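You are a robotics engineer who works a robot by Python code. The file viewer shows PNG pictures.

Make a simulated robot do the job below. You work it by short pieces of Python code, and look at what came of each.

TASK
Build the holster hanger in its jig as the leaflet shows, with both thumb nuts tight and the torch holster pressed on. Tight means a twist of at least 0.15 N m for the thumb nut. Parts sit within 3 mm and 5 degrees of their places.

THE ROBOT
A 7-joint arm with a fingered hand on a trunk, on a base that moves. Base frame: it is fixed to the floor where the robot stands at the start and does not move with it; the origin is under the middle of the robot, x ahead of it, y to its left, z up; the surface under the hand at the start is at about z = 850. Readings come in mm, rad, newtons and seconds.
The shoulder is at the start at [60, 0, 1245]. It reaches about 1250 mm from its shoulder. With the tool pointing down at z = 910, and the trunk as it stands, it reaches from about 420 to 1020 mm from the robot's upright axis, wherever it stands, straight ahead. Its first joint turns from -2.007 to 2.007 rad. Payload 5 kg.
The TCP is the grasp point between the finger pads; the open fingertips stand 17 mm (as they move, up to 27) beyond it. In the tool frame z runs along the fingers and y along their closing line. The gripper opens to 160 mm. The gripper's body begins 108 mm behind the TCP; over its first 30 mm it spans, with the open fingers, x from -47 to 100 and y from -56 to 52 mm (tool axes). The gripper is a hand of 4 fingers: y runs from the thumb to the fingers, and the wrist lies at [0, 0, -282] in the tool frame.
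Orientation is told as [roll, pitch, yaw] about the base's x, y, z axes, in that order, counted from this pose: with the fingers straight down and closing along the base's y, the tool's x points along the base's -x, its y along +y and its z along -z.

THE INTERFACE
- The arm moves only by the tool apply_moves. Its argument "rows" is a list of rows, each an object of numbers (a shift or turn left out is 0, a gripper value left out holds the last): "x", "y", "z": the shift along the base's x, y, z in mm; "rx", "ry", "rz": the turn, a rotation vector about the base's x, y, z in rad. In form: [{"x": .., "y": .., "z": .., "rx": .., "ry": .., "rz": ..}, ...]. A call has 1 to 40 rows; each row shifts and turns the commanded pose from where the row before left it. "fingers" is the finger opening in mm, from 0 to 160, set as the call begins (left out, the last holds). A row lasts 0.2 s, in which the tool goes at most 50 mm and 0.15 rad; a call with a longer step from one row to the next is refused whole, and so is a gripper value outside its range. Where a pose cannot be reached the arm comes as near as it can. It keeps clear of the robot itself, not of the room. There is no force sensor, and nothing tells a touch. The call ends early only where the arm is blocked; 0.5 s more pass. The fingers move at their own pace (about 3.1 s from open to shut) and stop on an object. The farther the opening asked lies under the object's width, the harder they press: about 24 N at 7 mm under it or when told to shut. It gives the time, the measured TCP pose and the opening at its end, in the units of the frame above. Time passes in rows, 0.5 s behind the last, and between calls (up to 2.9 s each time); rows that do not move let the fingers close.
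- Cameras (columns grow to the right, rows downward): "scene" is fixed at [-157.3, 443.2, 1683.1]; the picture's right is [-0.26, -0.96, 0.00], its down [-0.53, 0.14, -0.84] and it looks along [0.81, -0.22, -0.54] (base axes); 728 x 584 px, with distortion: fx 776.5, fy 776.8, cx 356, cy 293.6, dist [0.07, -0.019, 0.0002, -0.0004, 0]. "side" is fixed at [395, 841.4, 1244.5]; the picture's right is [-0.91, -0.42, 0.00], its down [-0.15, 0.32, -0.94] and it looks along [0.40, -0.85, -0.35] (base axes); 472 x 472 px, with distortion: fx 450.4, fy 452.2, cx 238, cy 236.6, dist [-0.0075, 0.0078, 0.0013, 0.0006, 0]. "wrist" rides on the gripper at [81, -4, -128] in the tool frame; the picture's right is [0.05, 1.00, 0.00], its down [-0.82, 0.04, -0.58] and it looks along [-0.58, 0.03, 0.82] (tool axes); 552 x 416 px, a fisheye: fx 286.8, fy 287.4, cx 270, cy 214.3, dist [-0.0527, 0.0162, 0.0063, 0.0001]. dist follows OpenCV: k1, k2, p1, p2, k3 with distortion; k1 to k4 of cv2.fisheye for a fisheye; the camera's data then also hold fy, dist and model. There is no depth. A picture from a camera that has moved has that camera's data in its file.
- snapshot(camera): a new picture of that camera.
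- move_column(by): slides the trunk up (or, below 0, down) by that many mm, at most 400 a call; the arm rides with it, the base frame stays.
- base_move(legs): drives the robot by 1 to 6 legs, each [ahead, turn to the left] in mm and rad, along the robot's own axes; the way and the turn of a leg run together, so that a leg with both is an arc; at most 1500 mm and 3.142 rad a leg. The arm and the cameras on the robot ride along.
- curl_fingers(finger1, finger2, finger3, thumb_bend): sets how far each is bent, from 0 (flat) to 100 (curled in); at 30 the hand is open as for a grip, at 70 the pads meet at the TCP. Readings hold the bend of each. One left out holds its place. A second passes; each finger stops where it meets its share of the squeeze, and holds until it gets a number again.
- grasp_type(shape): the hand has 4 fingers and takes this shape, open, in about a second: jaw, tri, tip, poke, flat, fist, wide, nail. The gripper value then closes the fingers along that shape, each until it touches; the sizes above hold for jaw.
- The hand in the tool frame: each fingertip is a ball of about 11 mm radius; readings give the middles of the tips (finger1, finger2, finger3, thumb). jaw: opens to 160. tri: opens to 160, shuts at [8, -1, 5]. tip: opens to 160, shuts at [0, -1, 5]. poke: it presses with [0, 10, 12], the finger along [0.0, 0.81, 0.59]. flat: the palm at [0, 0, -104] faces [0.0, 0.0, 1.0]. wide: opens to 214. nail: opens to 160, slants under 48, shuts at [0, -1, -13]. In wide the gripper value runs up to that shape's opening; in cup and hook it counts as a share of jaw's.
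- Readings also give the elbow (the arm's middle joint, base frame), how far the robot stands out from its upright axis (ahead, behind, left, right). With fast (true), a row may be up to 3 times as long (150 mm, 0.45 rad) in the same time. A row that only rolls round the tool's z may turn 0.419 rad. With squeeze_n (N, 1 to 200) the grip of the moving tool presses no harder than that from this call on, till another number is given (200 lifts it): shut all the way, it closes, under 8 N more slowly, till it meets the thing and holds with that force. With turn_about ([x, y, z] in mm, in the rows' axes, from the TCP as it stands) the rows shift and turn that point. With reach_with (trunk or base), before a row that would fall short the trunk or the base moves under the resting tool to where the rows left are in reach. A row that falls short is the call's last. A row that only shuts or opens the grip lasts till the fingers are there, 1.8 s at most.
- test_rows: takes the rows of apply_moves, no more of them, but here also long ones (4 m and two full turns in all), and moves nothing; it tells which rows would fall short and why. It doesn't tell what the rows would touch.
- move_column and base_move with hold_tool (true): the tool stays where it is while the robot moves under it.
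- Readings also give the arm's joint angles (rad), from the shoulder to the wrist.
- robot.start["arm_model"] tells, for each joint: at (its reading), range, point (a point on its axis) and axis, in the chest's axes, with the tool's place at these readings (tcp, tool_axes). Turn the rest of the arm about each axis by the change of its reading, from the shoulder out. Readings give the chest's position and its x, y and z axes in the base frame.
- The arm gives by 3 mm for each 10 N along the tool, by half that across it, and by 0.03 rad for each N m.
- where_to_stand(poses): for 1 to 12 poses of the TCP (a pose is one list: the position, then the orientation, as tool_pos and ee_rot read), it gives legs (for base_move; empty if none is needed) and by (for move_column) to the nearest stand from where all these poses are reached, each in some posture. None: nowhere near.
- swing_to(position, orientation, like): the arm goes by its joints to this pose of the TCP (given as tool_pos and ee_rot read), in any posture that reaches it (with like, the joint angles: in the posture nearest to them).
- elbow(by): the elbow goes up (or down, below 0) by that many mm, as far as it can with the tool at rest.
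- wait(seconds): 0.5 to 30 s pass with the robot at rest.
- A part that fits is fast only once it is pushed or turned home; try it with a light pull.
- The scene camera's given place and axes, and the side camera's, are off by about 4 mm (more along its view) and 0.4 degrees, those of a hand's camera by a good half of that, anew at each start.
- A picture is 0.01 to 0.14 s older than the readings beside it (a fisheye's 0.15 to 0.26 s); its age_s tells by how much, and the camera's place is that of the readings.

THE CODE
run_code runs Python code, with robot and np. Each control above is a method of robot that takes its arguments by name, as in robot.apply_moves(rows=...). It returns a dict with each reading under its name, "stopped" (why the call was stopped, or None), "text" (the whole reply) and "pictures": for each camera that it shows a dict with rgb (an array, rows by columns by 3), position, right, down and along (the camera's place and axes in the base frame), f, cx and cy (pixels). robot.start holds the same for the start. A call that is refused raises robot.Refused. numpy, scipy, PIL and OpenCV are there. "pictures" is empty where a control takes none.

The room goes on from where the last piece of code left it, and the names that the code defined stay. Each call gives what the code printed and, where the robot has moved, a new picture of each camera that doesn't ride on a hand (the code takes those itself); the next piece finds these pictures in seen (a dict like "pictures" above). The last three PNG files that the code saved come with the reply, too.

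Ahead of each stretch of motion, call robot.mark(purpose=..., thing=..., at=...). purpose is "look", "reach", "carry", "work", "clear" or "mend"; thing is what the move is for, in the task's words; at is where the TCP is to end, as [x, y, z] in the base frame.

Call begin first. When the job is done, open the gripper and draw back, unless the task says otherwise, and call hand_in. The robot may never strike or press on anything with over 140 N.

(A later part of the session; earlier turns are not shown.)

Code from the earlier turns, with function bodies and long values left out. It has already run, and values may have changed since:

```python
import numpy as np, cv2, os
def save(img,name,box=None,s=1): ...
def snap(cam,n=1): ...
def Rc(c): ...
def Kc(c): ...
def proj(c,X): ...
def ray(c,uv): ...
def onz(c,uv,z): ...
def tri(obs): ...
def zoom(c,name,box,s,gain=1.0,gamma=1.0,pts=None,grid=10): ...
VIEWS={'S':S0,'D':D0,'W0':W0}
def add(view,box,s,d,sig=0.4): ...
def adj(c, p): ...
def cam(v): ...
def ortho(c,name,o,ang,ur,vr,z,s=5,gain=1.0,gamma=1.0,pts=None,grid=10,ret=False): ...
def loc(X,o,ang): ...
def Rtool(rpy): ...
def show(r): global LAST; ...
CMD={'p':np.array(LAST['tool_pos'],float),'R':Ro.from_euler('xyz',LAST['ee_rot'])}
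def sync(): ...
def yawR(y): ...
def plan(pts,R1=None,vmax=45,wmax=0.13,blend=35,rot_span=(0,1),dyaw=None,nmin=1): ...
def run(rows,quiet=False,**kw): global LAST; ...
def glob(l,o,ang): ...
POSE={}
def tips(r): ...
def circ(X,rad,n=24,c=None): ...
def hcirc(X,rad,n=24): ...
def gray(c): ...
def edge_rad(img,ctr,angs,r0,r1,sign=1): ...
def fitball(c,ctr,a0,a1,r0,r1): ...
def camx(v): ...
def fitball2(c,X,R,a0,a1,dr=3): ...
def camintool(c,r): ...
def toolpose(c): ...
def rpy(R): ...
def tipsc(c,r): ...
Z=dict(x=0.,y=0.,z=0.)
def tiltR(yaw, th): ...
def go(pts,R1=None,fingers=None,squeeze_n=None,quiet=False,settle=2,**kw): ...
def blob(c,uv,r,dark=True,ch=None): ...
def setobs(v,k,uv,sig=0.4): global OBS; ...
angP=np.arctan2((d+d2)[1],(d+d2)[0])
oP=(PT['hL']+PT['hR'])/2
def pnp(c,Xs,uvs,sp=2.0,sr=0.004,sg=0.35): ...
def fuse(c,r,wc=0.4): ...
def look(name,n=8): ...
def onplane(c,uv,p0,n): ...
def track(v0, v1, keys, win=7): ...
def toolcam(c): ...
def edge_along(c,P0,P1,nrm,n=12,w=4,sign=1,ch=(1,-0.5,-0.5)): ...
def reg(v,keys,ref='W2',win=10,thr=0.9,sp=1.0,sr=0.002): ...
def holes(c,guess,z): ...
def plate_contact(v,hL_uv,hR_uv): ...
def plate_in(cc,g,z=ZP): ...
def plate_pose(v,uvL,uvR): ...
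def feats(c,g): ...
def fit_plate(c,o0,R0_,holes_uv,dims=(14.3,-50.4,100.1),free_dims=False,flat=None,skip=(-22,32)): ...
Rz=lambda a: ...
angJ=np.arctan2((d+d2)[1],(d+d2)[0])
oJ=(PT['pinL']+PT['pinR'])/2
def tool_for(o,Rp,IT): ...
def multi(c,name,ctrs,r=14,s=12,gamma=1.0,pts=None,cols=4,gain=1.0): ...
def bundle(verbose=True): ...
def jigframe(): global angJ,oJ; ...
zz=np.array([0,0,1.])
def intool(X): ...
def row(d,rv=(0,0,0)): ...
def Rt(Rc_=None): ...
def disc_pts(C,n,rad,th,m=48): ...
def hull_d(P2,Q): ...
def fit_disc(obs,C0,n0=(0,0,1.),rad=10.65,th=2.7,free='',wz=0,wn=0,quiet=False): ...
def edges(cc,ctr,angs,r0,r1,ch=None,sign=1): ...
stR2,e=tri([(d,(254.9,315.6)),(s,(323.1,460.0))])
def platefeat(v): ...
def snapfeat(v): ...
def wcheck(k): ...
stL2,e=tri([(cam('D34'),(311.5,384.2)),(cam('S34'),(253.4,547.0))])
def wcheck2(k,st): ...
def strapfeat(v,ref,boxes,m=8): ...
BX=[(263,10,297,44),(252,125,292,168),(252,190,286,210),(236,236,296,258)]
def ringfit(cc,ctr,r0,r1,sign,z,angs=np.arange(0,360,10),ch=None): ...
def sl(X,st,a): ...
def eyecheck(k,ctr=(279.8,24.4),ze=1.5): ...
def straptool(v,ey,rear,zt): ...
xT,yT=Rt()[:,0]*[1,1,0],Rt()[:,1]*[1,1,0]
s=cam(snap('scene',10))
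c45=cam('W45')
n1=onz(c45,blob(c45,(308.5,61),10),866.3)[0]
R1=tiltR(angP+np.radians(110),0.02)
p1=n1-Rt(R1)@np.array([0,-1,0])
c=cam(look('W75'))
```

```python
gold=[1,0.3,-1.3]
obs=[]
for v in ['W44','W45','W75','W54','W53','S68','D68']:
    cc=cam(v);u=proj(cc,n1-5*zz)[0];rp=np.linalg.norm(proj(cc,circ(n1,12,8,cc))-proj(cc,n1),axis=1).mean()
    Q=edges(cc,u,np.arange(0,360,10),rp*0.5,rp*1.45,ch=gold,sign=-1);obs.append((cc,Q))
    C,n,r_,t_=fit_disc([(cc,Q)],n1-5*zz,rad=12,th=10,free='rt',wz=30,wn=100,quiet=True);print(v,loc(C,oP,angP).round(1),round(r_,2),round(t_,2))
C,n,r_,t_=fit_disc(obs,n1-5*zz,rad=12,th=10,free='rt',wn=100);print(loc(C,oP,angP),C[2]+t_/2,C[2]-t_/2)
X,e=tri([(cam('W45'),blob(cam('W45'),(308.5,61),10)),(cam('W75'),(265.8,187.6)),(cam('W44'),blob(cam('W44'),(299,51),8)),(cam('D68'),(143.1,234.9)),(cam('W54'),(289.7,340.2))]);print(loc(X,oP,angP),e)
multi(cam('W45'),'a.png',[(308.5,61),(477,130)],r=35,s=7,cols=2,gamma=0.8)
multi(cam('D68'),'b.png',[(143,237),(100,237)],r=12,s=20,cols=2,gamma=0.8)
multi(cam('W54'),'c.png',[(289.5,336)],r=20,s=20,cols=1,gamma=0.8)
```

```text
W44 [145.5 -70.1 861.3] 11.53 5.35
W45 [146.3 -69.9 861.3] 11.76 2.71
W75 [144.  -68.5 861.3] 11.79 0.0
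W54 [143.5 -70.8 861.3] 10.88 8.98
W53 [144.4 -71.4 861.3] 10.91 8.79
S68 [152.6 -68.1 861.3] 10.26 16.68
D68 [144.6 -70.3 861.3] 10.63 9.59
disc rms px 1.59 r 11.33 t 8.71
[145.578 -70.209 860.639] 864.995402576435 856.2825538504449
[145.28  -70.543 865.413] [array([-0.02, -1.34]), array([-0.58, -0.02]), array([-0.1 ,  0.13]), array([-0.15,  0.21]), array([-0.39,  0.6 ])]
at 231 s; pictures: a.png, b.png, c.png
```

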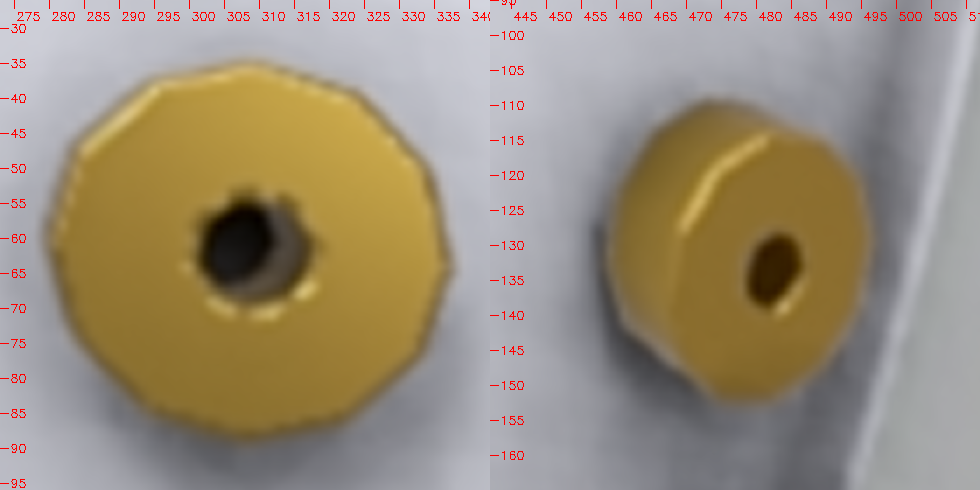

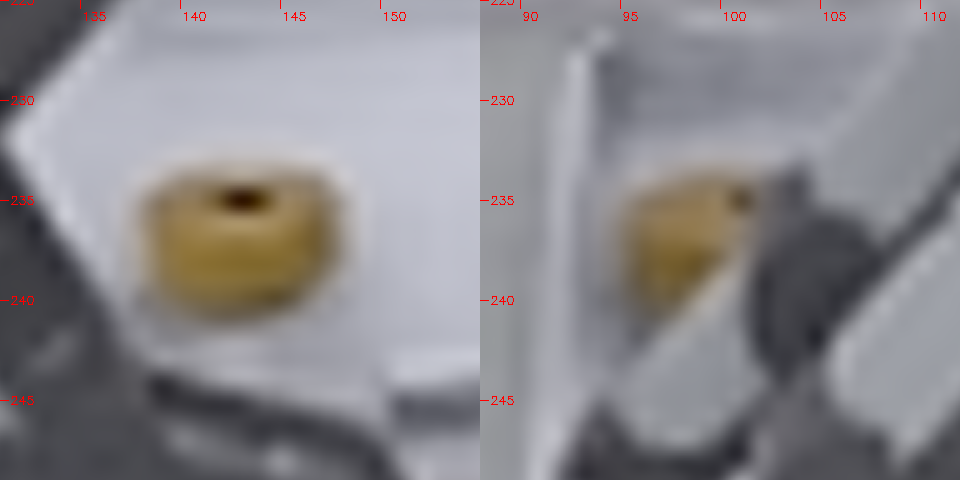

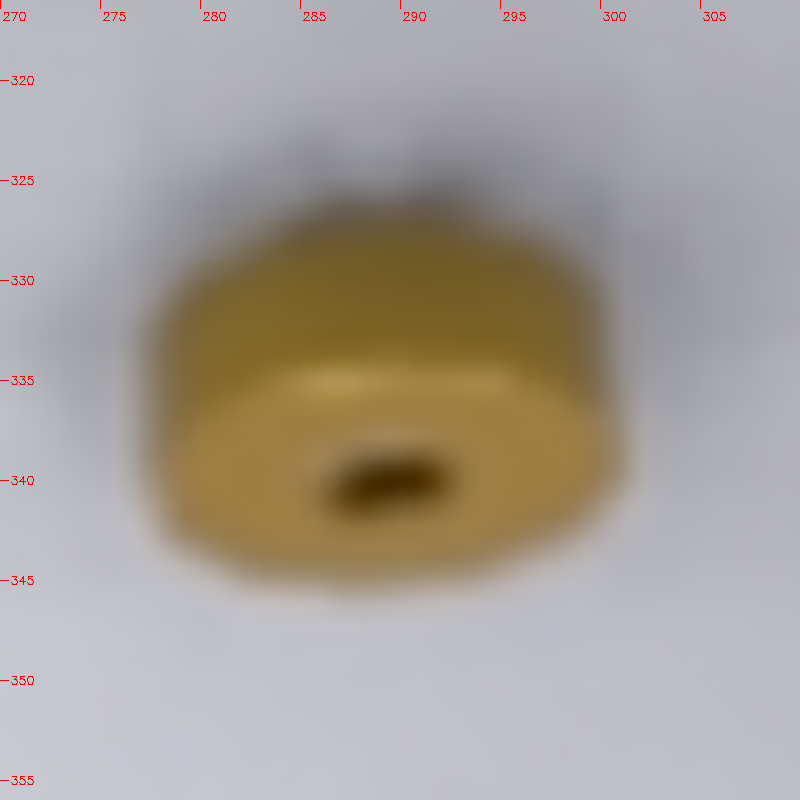

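```python
tc=toolcam(VIEWS['W75']);nt=onz(tc,(265.8,187.4),15.9)[0];print(nt)
xT,yT,zT=Rt().T
dd=Rt()@(nt-np.array([0,-1.0,-3.3]));print(dd)
p1=CMD['p']+dd
rows=plan([p1+[0,0,8],p1+[0,0,3]],vmax=8,blend=5)+[row(-2*zz),row(-1*zz),dict(Z),dict(Z),dict(Z)]
run(rows)
c=cam(look('W76'));tc=toolcam(VIEWS['W76'])
zoom(c,'b.png',(225,160,315,240),10,gamma=0.9,grid=10)
u=blob(c,(267,205),9);print(u,[onz(tc,u,z)[0].round(2) for z in (-3.3,)])
```

```text
[-1.391 -1.925 15.9  ]
[  1.174   0.921 -19.215]
t 232.4 pos [1031.9, 9.9, 861.8] rot [0.025, -0.001, 1.036] w 24.5 stop None
  tips [[29.8, 122.2, -12.7], [-0.2, 21.8, -12.2], [-29.9, 125.3, -14.8], [0.6, -23.8, -14.7]] bend [2.0, 70.0, 1.0, 55.0] 
  q [0.051, 1.103, 0.492, 1.389, -0.593, 0.813, -1.957]
  cmd [1032.5    9.6  860.8] [0.02  0.    1.036] err [-0.6  0.3  1. ]
W76 tool [1031.9    10.    862.08] [ 0.025 -0.002  1.036] minus cmd [-0.6   0.44  1.29] cam minus read [-0.    0.25  0.7 ] [-0.    -0.001 -0.001]
[268.542 203.185] [array([ 0.22, -0.3 , -3.3 ])]
at 232 s; pictures: scene, side, b.png
```

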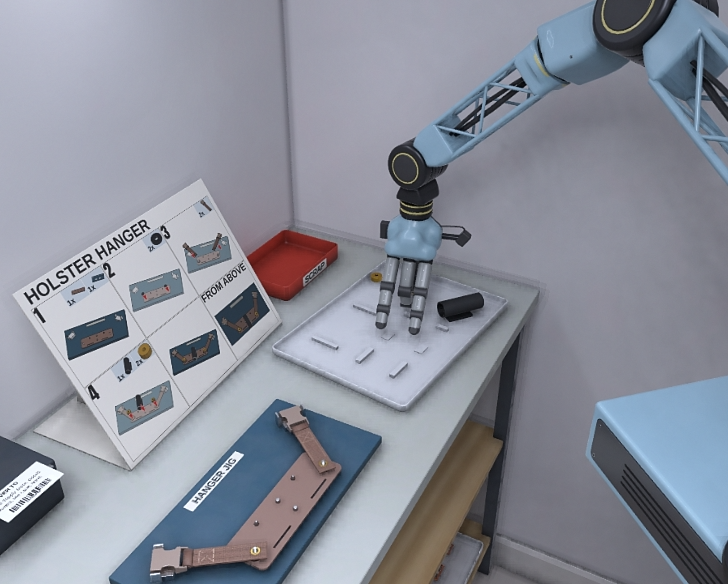

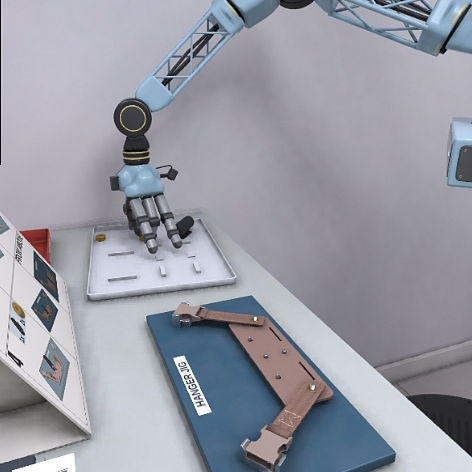

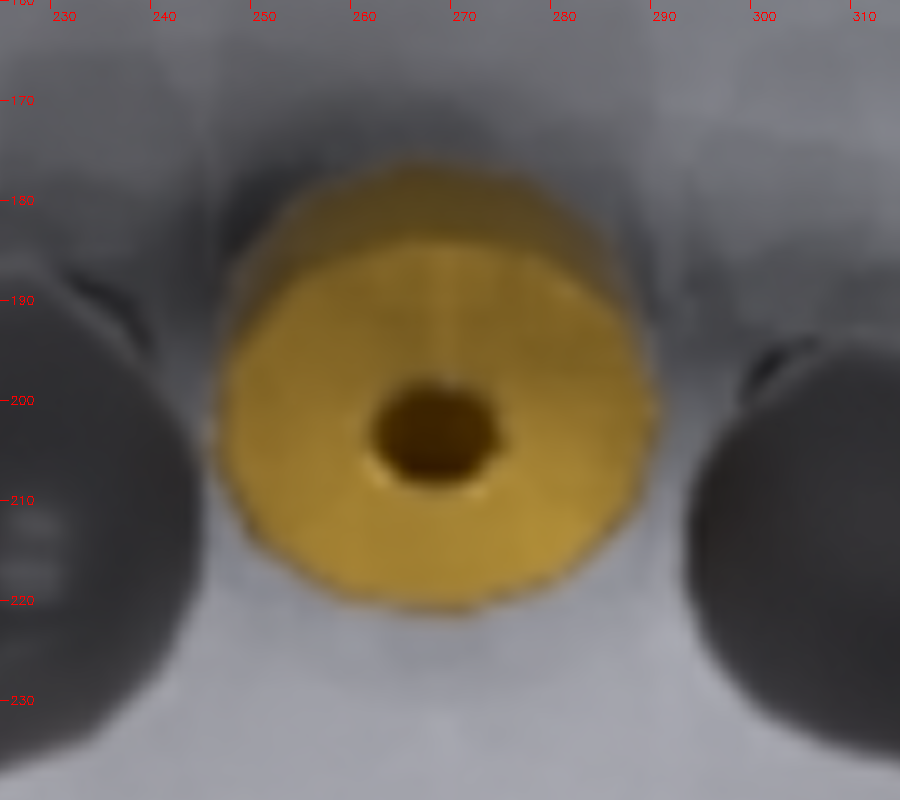

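```python
run([dict(Z)]*5,fingers=10.5,squeeze_n=8)
c=cam(look('W77'));tc=toolcam(VIEWS['W77'])
zoom(c,'b.png',(225,160,315,240),10,gamma=0.9,grid=10)
u=blob(c,(267,205),9);print(u,[onz(tc,u,z)[0].round(2) for z in (-3.3,)])
```

```text
t 234.5 pos [1031.1, 9.7, 863.0] rot [0.029, -0.002, 1.034] w 15.0 stop None
  tips [[29.9, 101.5, 2.6], [0.0, 18.2, -11.4], [-30.1, 101.1, 1.5], [0.3, -20.5, -14.3]] bend [21.0, 71.0, 21.0, 56.0] 
  q [0.052, 1.105, 0.496, 1.388, -0.59, 0.819, -1.962]
  cmd [1032.5    9.6  860.8] [0.02  0.    1.036] err [-1.4  0.1  2.2]
W77 tool [1030.92    9.94  862.79] [ 0.03  -0.001  1.036] minus cmd [-1.58  0.39  2.  ] cam minus read [-0.46  0.6  -0.53] [0.002 0.001 0.003]
[268.089 202.626] [array([ 0.56, -0.56, -3.3 ])]
at 235 s; pictures: scene, side, b.png
```

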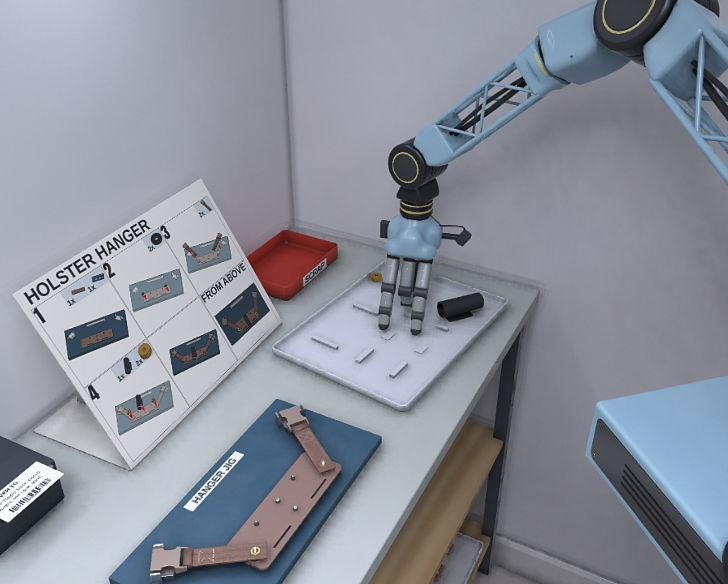

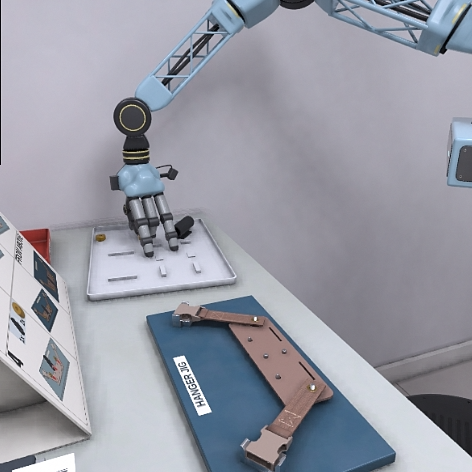

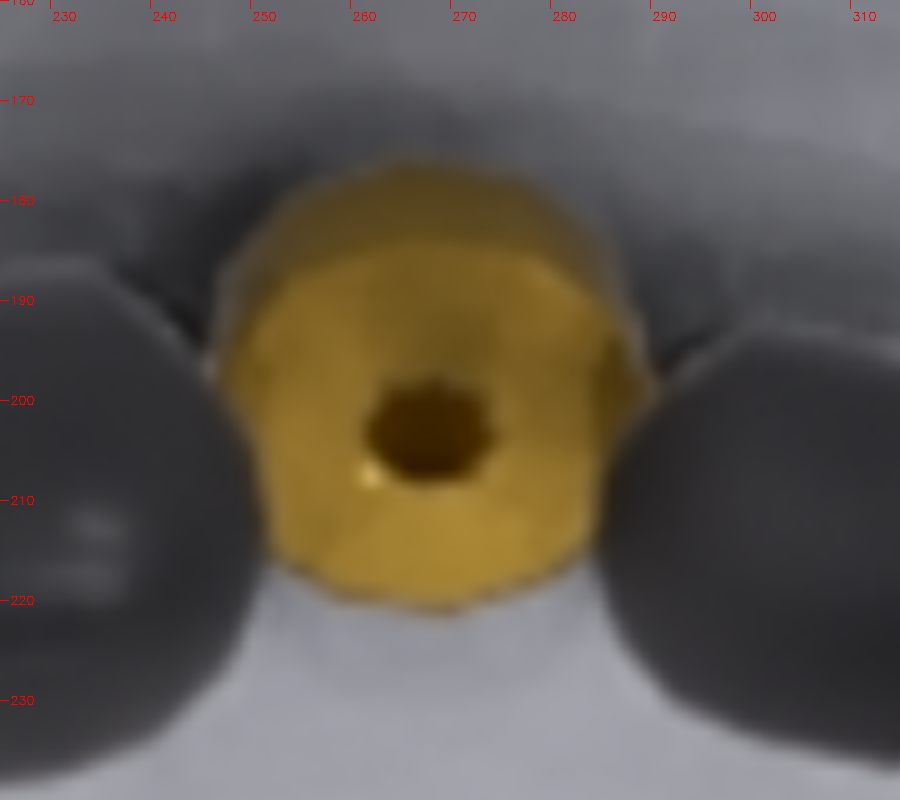

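```python
def roll_rows(ang,step=0.4,dz=0.0):
    n=int(np.ceil(abs(ang)/step));return [row((0,0,dz/n),(0,0,ang/n)) for i in range(n)]
for fs in (250,265,275):
    R1=tiltR(angJ+np.radians(fs-90),0.025)
    p1=stL2+30*zz
    rows=plan([CMD['p']+[0,0,70],p1+[0,0,25],p1],R1,rot_span=(0.1,0.9))
    t=robot.test_rows(rows=rows+[row((0,0,-22))]+roll_rows(-np.radians(330),1.0))['text'];print(fs,len(rows),t[:400])
robot.mark(purpose='carry',thing='thumb nut',at=[float(stL2[0]),float(stL2[1]),895.0])
run([row(3*zz),row(6*zz),row(8*zz),row(5*zz),dict(Z),dict(Z)])
c=cam(look('W78'));tc=toolcam(VIEWS['W78'])
zoom(c,'b.png',(225,160,315,240),10,gamma=0.9,grid=10)
u=blob(c,(267,205),9);print(u,[onz(tc,u,z)[0].round(2) for z in (-3.3,)])
```

```text
250 19 every row is in reach
fingertips at the last pose, as now bent (base frame): [[474.0, 297.0, 898.0], [495.0, 383.0, 909.0], [424.0, 330.0, 898.0], [516.0, 416.0, 911.0]]
265 19 every row is in reach
fingertips at the last pose, as now bent (base frame): [[502.0, 292.0, 898.0], [499.0, 381.0, 909.0], [445.0, 311.0, 898.0], [511.0, 418.0, 911.0]]
275 19 every row is in reach
fingertips at the last pose, as now bent (base frame): [[520.0, 293.0, 898.0], [502.0, 380.0, 909.0], [460.0, 302.0, 898.0], [508.0, 419.0, 911.0]]
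t 235.9 pos [1031.5, 9.7, 884.7] rot [0.022, -0.003, 1.036] w 14.9 stop None
  tips [[30.1, 94.2, 4.7], [0.0, 18.2, -11.4], [-30.0, 99.4, 3.2], [0.3, -20.5, -14.3]] bend [27.0, 71.0, 23.0, 56.0] 
  q [0.058, 1.072, 0.504, 1.401, -0.583, 0.834, -1.96]
  cmd [1032.5    9.6  882.8] [0.02  0.    1.036] err [-1.   0.1  1.9]
W78 tool [1031.32    9.59  884.23] [ 0.024 -0.003  1.036] minus cmd [-1.18  0.03  1.45] cam minus read [-0.44 -0.28 -1.17] [0.002 0.001 0.001]
[268.014 202.981] [array([ 0.33, -0.59, -3.3 ])]
at 236 s; pictures: scene, side, b.png
```

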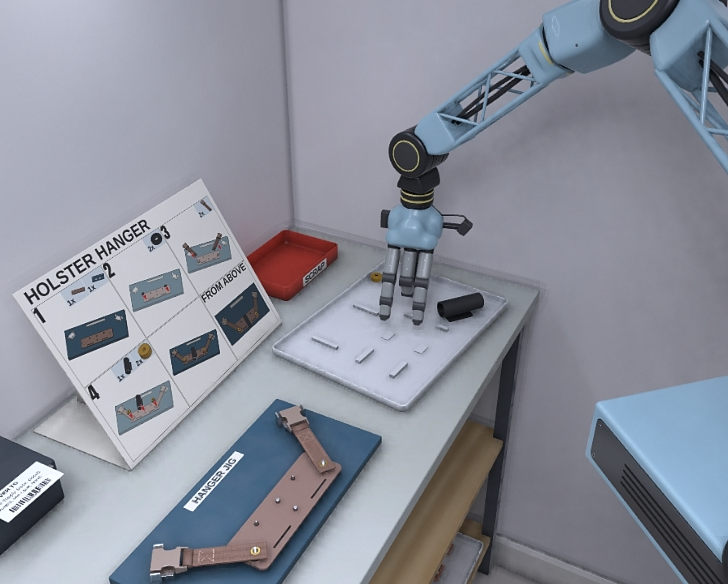

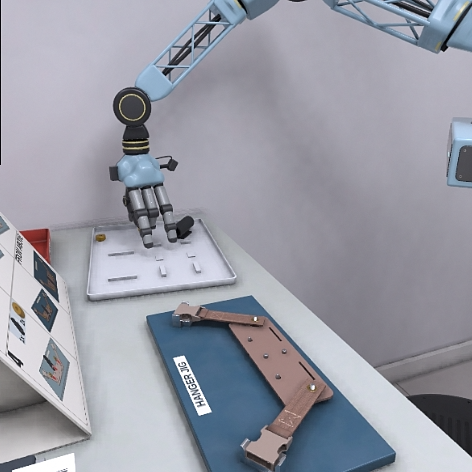

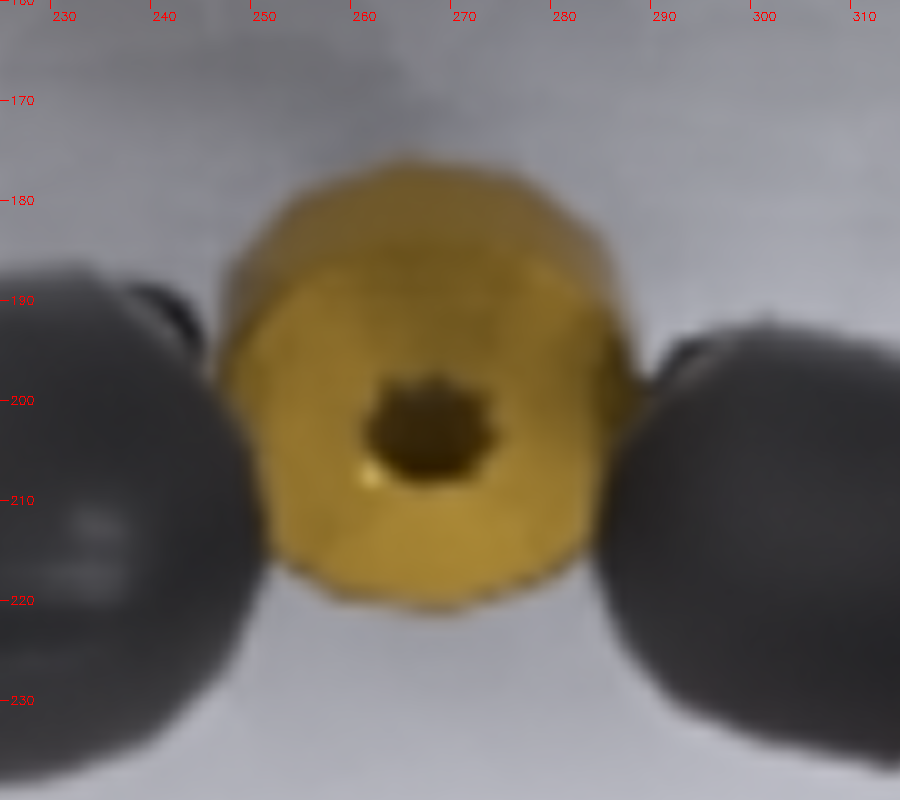

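```python
s=cam('S75');d=cam('D75')
multi(s,'a.png',[proj(s,stL2)[0],proj(s,stR2)[0]],r=10,s=20,cols=2,pts=proj(s,[stL2,stR2]));multi(d,'c.png',[proj(d,stL2)[0],proj(d,stR2)[0]],r=10,s=20,cols=2,pts=proj(d,[stL2,stR2]))
nT=np.array([0.33,-0.35,6.7])
R1=tiltR(angJ+np.radians(265-90),0.022)
p1=stL2+8*zz-Rt(R1)@nT-1.2*zz
rows=plan([CMD['p']+[-6,5,55],p1+[25,-20,38],p1+[0,0,8]],R1,rot_span=(0.1,0.9),blend=45)+[row(-5*zz),row(-3*zz)]+[dict(Z)]*3
run(rows)
c=cam(look('W79'));VIEWS['D79']=snap('side',16);VIEWS['S79']=snap('scene',16)
zoom(c,'b.png',(0,0,552,416),2,gamma=0.8,grid=50,pts=proj(c,[stL2]))
```

```text
t 240.9 pos [503.6, 397.7, 902.8] rot [0.026, -0.003, 2.299] w 14.9 stop None
  tips [[30.1, 94.2, 4.7], [0.0, 18.2, -11.4], [-30.0, 99.4, 3.2], [0.3, -20.5, -14.3]] bend [27.0, 71.0, 23.0, 56.0] 
  q [-0.656, 0.944, 0.716, 1.845, -0.89, 0.733, -1.963]
  cmd [504.1 397.2 902.1] [0.022 0.    2.3  ] err [-0.5  0.5  0.7]
W79 tool [503.26 397.38 903.78] [ 0.025 -0.003  2.299] minus cmd [-0.79  0.22  1.7 ] cam minus read [-0.85 -0.8   2.44] [-0.002  0.     0.   ]
at 241 s; pictures: scene, side, a.png, c.png, b.png
```

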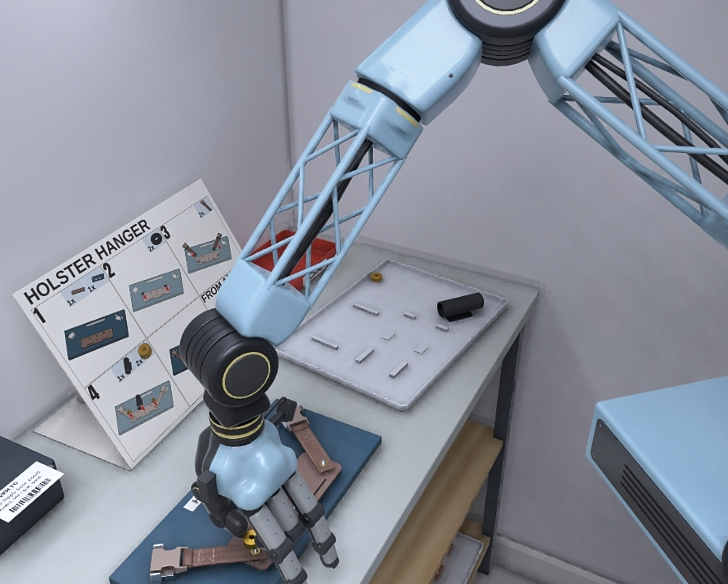

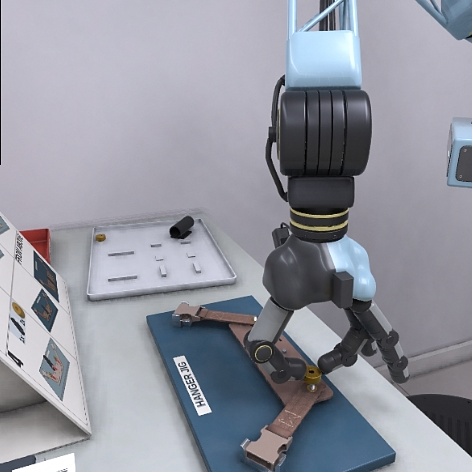

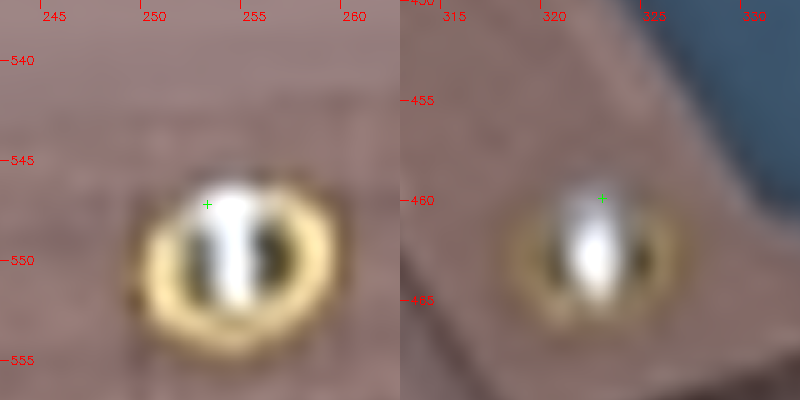

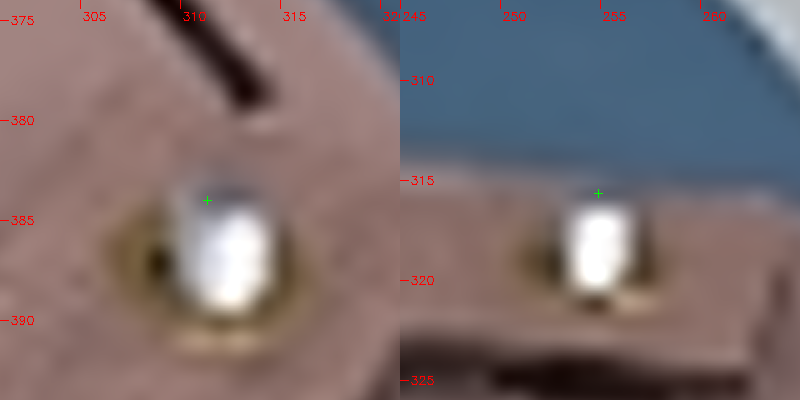

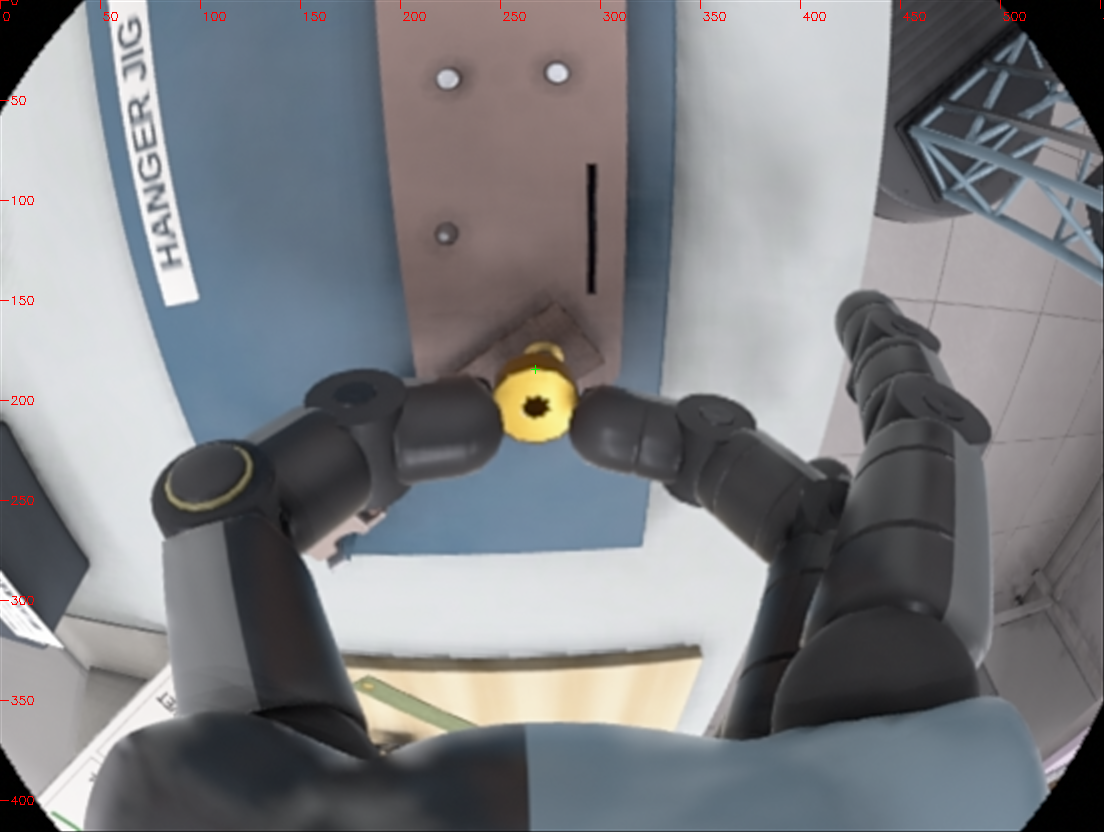

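```python
c=cam('W79');d=cam('D79');s=cam('S79');p,R=toolpose(VIEWS['W79'])
stL3,e=tri([(cam('D75'),(312.0,384.3)),(cam('S75'),(254.5,547.2))]);print(loc(stL3,oJ,angJ),e)
stR3,e=tri([(cam('D75'),(254.9,315.7)),(cam('S75'),(322.7,460.1))]);print(loc(stR3,oJ,angJ),e)
Cn=p+R@np.array([0.33,-0.47,1.7])
P=disc_pts(Cn,zz,11.8,10,24)
zoom(d,'a.png',(295,358,330,395),24,gamma=0.8,grid=5,pts=np.r_[proj(d,P),proj(d,[stL3])])
zoom(s,'c.png',(234,522,272,560),24,gamma=0.8,grid=5,pts=np.r_[proj(s,P),proj(s,[stL3])])
zoom(c,'b.png',(235,145,310,230),11,gamma=0.8,grid=5,pts=np.r_[proj(c,P),proj(c,hcirc(stL3-6.6*zz,6.05,16))])
```

```text
[-85.344 -25.782 887.762] [array([-0.24, -0.34]), array([-0.06,  0.33])]
[ 83.538 -26.435 888.969] [array([0.  , 0.05]), array([ 0.02, -0.12])]
at 241 s; pictures: a.png, c.png, b.png
```

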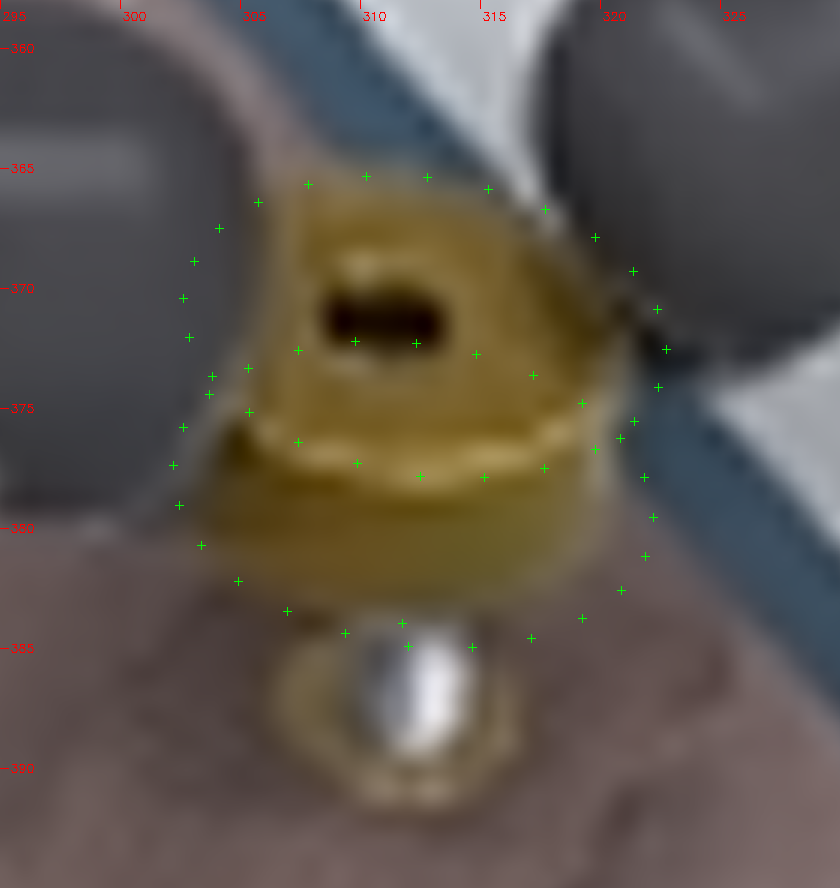

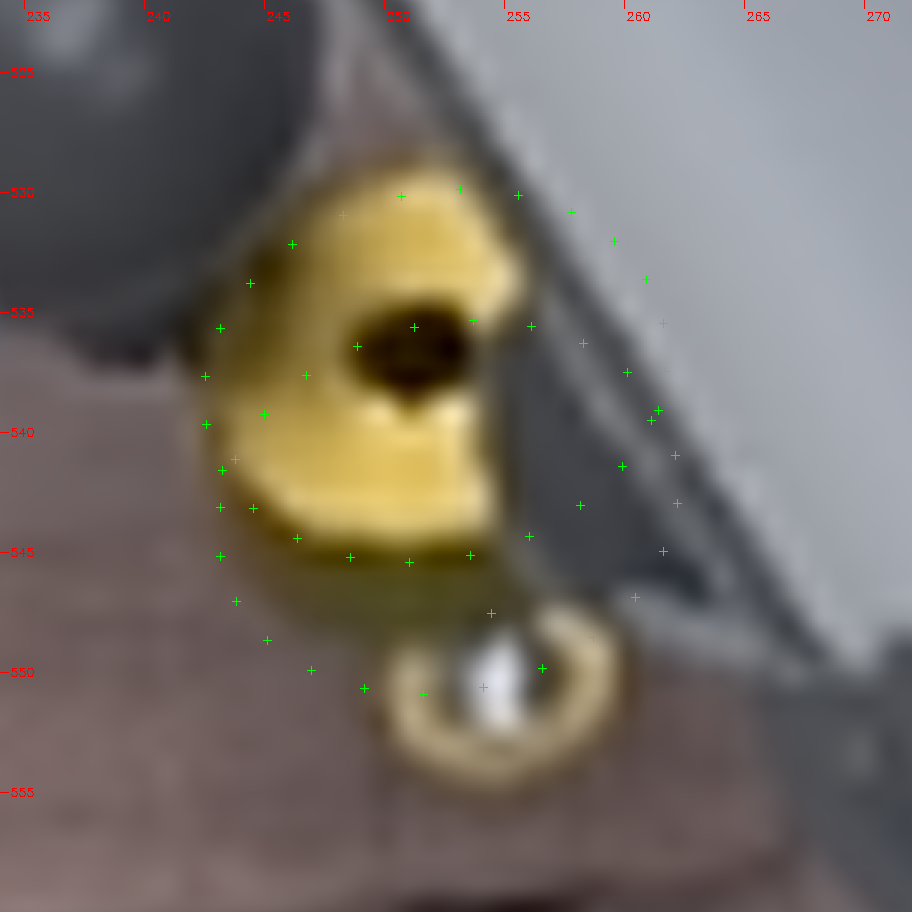

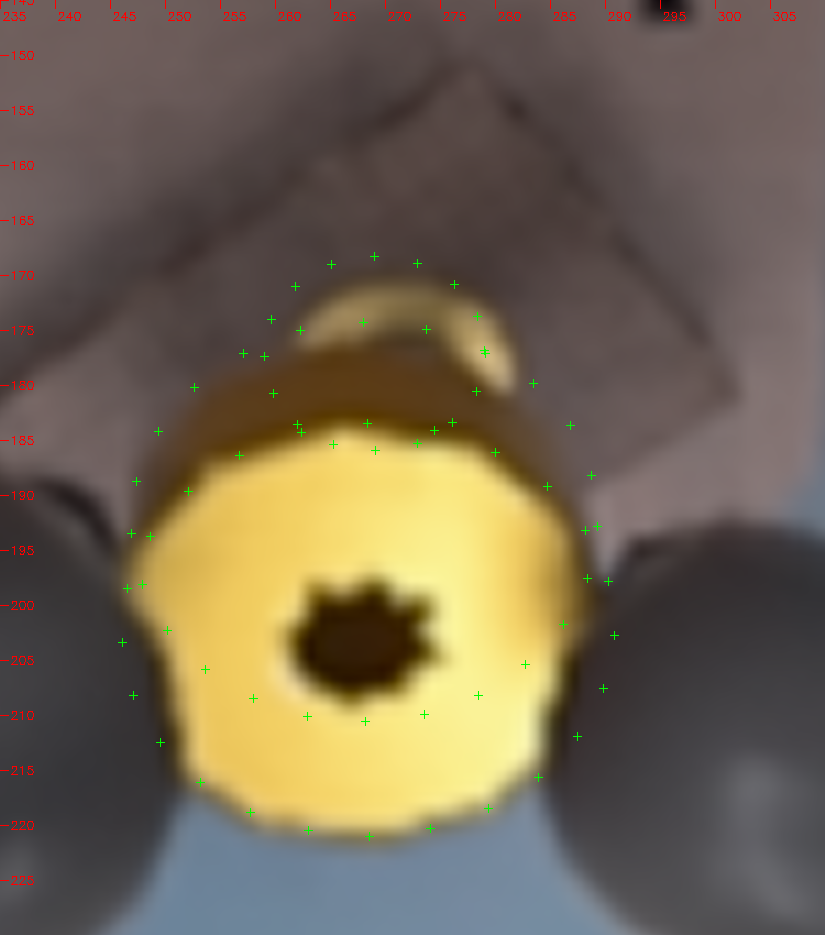

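```python
S=cam('S79');D=cam('D79');W=cam('W79')
zoom(D,'a.png',(285,350,340,405),14,grid=5,gamma=0.8)
zoom(S,'b.png',(222,510,282,570),13,grid=5,gamma=0.8)
zoom(W,'c.png',(222,120,322,220),8,grid=10,gamma=0.8)
h,e=tri([(D,(311.0,371.3)),(S,(251.1,536.5))]);s,e2=tri([(D,(312.0,384.3)),(S,(254.5,547.2))])
print(h,e,s,e2,h-s)
p,R=toolpose(VIEWS['W79']);print(p,p+R@np.array([0.33,-0.59,-3.3]),p+R@nT)
```

```text
[505.588 398.384 907.39 ] [array([-0.02,  0.02]), array([ 0.01, -0.07])] [504.218 395.792 887.762] [array([-0.24, -0.34]), array([-0.06,  0.33])] [ 1.37   2.592 19.627]
[503.261 397.38  903.778] [503.988 397.574 907.061] [503.604 397.269 897.07 ]
at 241 s; pictures: a.png, b.png, c.png
```

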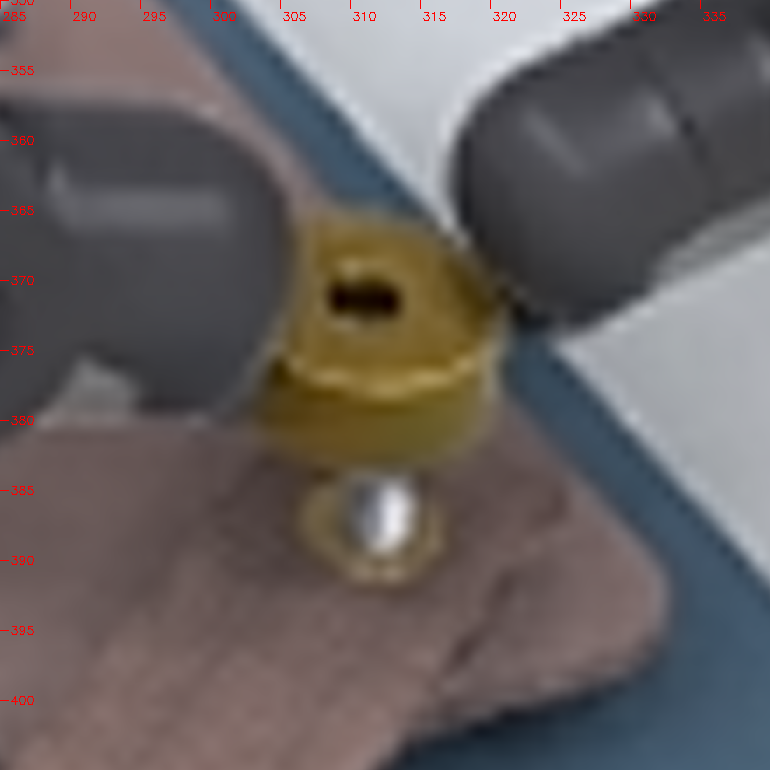

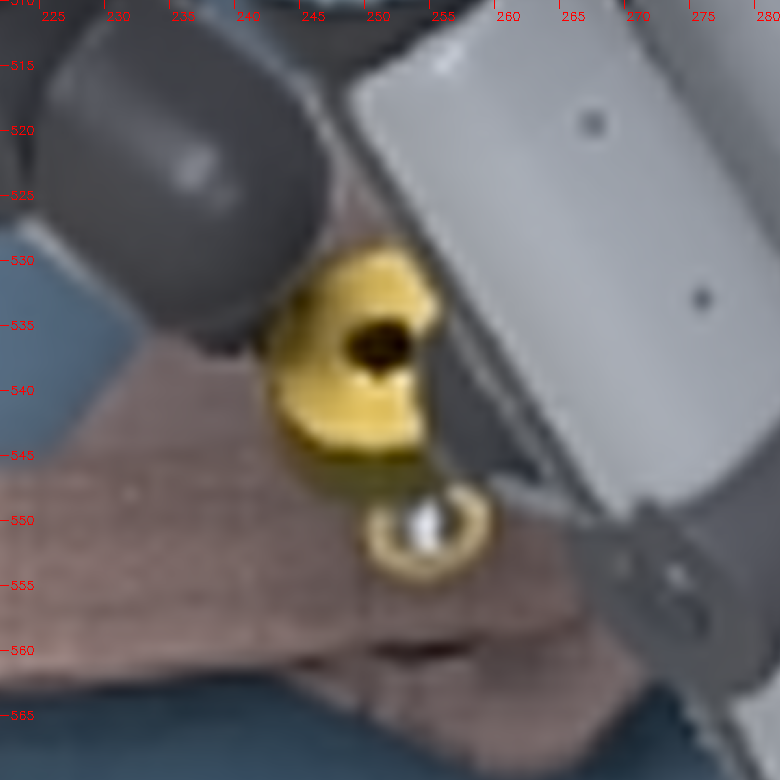

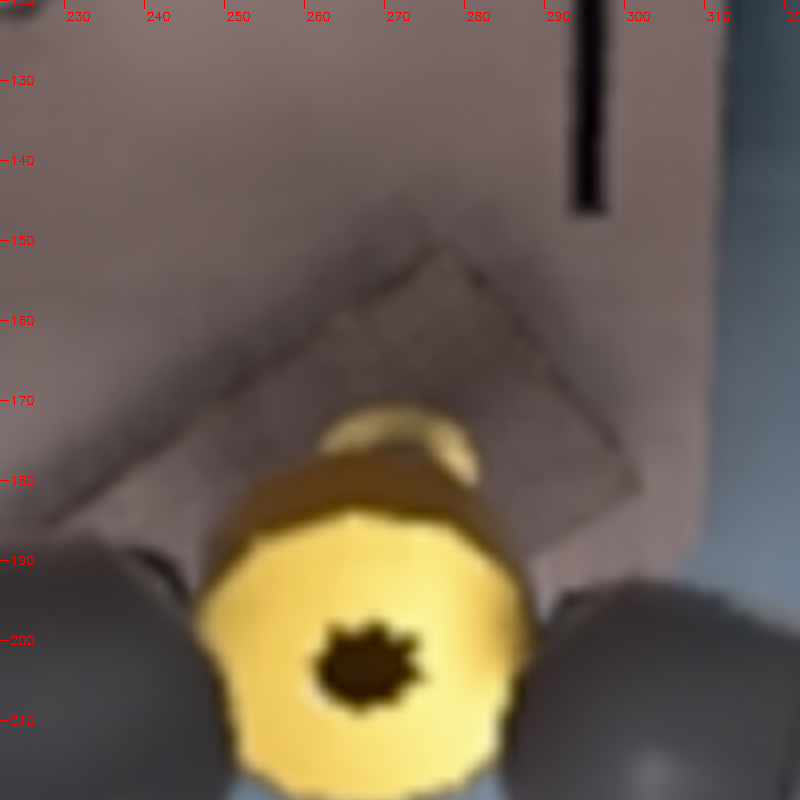

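```python
print('wrist eyelet',onz(W,(271.8,180),882.0), 'nut bottom',p+R@nT)
# eyelet by fixed cams
for nm in ['D78','S78','D77','S77','D76','S76']:
    print(nm, nm in VIEWS)
e3,er=tri([(D,(311.7,387.7)),(S,(255.0,550.5))]);print(e3,er)
Dp=cam('D75') if 'D75' in VIEWS else D;Sp=cam('S75') if 'S75' in VIEWS else S
zoom(Dp,'a.png',(297,372,327,402),26,grid=5,gamma=0.9,pts=proj(Dp,np.r_[hcirc(stL3,2.8,8),hcirc(e3,6.5,12)]))
zoom(Sp,'b.png',(240,534,270,564),26,grid=5,gamma=0.9,pts=proj(Sp,np.r_[hcirc(stL3,2.8,8),hcirc(e3,6.5,12)]))
print([k for k in VIEWS if k[0] in 'DS'])
```

```text
wrist eyelet [[502.033 395.667 882.   ]] nut bottom [503.604 397.269 897.07 ]
D78 False
S78 False
D77 False
S77 False
D76 False
S76 False
[504.136 395.492 882.187] [array([-0.08, -0.07]), array([-0.01,  0.03])]
['S', 'D', 'S29', 'D29', 'D30', 'S30', 'D34', 'S34', 'D38', 'S38', 'D39', 'D40', 'S40', 'D41', 'S41', 'D42', 'S42', 'D43', 'S43', 'D47', 'S47', 'D48', 'S48', 'D52', 'S52', 'D53', 'S53', 'D58', 'S58', 'D62', 'D66', 'S66', 'D68', 'S68', 'D75', 'S75', 'D79', 'S79']
at 241 s; pictures: a.png, b.png
```

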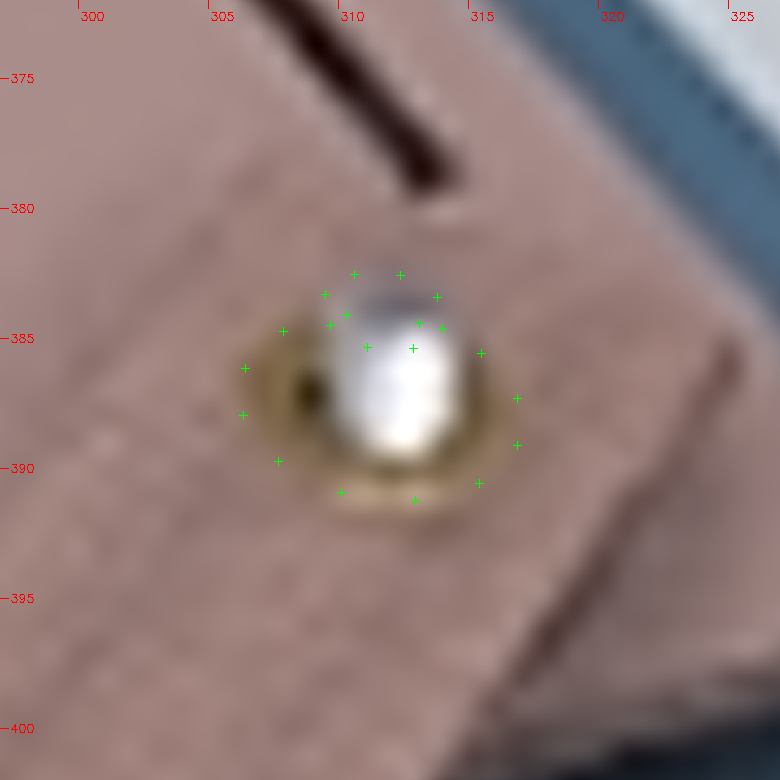

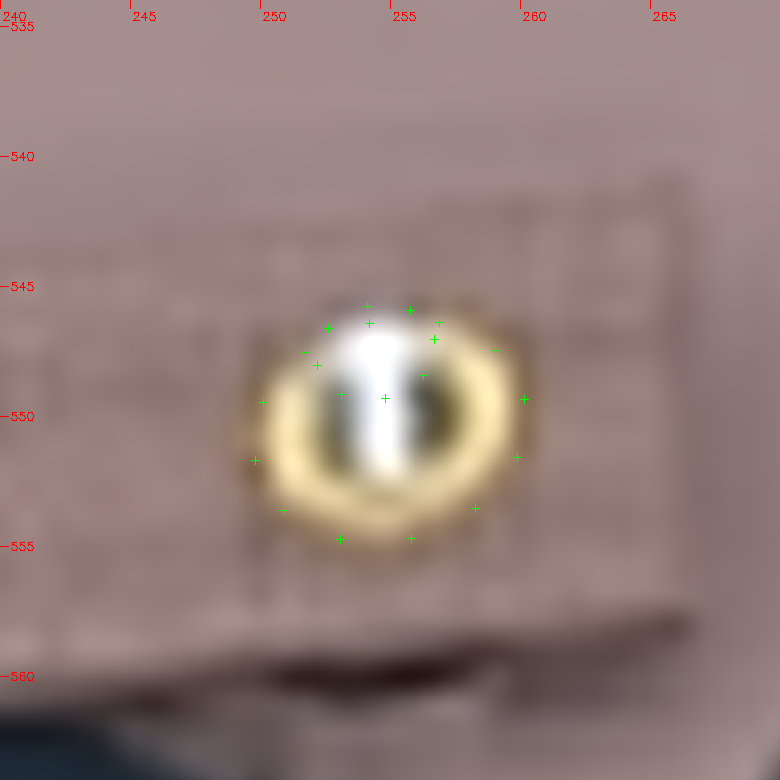

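```python
for k in ['W74','W75','W76','W77','W78','W79']:
    r=POSE[k];print(k,r['tool_pos'],r['ee_rot'],r['grip_width'],r['bend'],r['fingertips'][1],r['fingertips'][3],VIEWS[k]['cmd'][1].as_euler('xyz').round(3))
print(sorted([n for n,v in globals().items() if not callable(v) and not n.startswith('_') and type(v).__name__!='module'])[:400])
Wc=toolcam(VIEWS['W79'])
top=np.array([0.33,-0.59,-3.3])
def ring(C,rad,n=24,ph=0):
    t=np.linspace(0,2*np.pi,n,endpoint=False)+ph;return C+rad*np.c_[np.cos(t),np.sin(t),0*t]
zoom(Wc,'c.png',(237,168,297,228),14,grid=10,gamma=0.7,pts=proj(Wc,np.r_[ring(top,11.75),ring(nT,11.75)]))
```

```text
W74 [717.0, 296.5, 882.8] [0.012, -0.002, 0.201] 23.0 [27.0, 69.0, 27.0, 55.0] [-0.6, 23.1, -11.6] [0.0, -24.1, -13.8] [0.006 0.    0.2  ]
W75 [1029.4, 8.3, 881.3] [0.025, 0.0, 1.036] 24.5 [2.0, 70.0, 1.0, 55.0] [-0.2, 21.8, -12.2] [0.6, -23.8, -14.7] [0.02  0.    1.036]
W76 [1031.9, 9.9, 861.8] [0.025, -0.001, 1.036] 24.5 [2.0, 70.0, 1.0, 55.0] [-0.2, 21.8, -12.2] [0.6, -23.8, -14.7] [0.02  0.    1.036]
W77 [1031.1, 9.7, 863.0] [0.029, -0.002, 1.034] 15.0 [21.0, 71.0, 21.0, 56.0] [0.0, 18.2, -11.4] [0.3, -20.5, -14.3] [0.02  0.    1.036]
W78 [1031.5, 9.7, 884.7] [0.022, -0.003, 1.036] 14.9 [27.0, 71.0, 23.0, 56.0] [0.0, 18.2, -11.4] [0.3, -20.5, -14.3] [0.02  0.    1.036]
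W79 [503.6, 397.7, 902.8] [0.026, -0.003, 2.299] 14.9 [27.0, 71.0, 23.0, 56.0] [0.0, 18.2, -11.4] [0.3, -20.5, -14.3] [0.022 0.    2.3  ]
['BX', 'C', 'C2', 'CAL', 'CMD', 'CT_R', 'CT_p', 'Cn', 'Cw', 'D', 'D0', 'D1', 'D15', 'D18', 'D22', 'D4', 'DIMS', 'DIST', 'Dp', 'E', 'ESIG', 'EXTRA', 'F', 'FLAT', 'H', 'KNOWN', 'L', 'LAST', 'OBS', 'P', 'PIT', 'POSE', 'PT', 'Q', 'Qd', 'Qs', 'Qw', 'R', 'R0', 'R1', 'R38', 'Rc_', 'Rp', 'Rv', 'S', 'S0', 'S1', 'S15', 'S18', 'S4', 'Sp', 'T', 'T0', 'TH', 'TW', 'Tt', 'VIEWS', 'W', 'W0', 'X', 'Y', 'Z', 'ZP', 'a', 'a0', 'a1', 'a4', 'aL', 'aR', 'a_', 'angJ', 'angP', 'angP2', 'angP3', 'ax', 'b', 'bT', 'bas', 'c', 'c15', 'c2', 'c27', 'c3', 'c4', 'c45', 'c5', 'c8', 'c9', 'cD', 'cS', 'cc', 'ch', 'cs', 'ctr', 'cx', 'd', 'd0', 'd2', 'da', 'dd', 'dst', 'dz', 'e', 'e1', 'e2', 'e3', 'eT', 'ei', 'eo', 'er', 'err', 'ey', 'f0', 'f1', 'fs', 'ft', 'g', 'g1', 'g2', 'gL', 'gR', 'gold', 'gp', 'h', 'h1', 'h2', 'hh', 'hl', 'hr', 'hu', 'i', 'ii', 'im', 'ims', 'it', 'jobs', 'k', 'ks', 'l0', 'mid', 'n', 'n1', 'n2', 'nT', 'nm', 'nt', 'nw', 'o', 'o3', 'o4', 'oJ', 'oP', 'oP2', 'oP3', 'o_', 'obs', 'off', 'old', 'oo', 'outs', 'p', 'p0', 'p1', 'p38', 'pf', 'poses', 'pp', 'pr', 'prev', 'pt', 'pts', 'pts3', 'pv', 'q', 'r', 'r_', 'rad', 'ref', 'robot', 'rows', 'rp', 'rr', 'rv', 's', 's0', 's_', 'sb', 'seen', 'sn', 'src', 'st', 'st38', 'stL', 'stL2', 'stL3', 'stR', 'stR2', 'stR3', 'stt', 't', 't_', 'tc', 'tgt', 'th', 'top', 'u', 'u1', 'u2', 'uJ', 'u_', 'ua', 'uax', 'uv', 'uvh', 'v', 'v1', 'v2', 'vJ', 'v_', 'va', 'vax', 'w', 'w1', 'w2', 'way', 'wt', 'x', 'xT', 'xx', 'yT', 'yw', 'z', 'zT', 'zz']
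at 241 s; pictures: c.png
```

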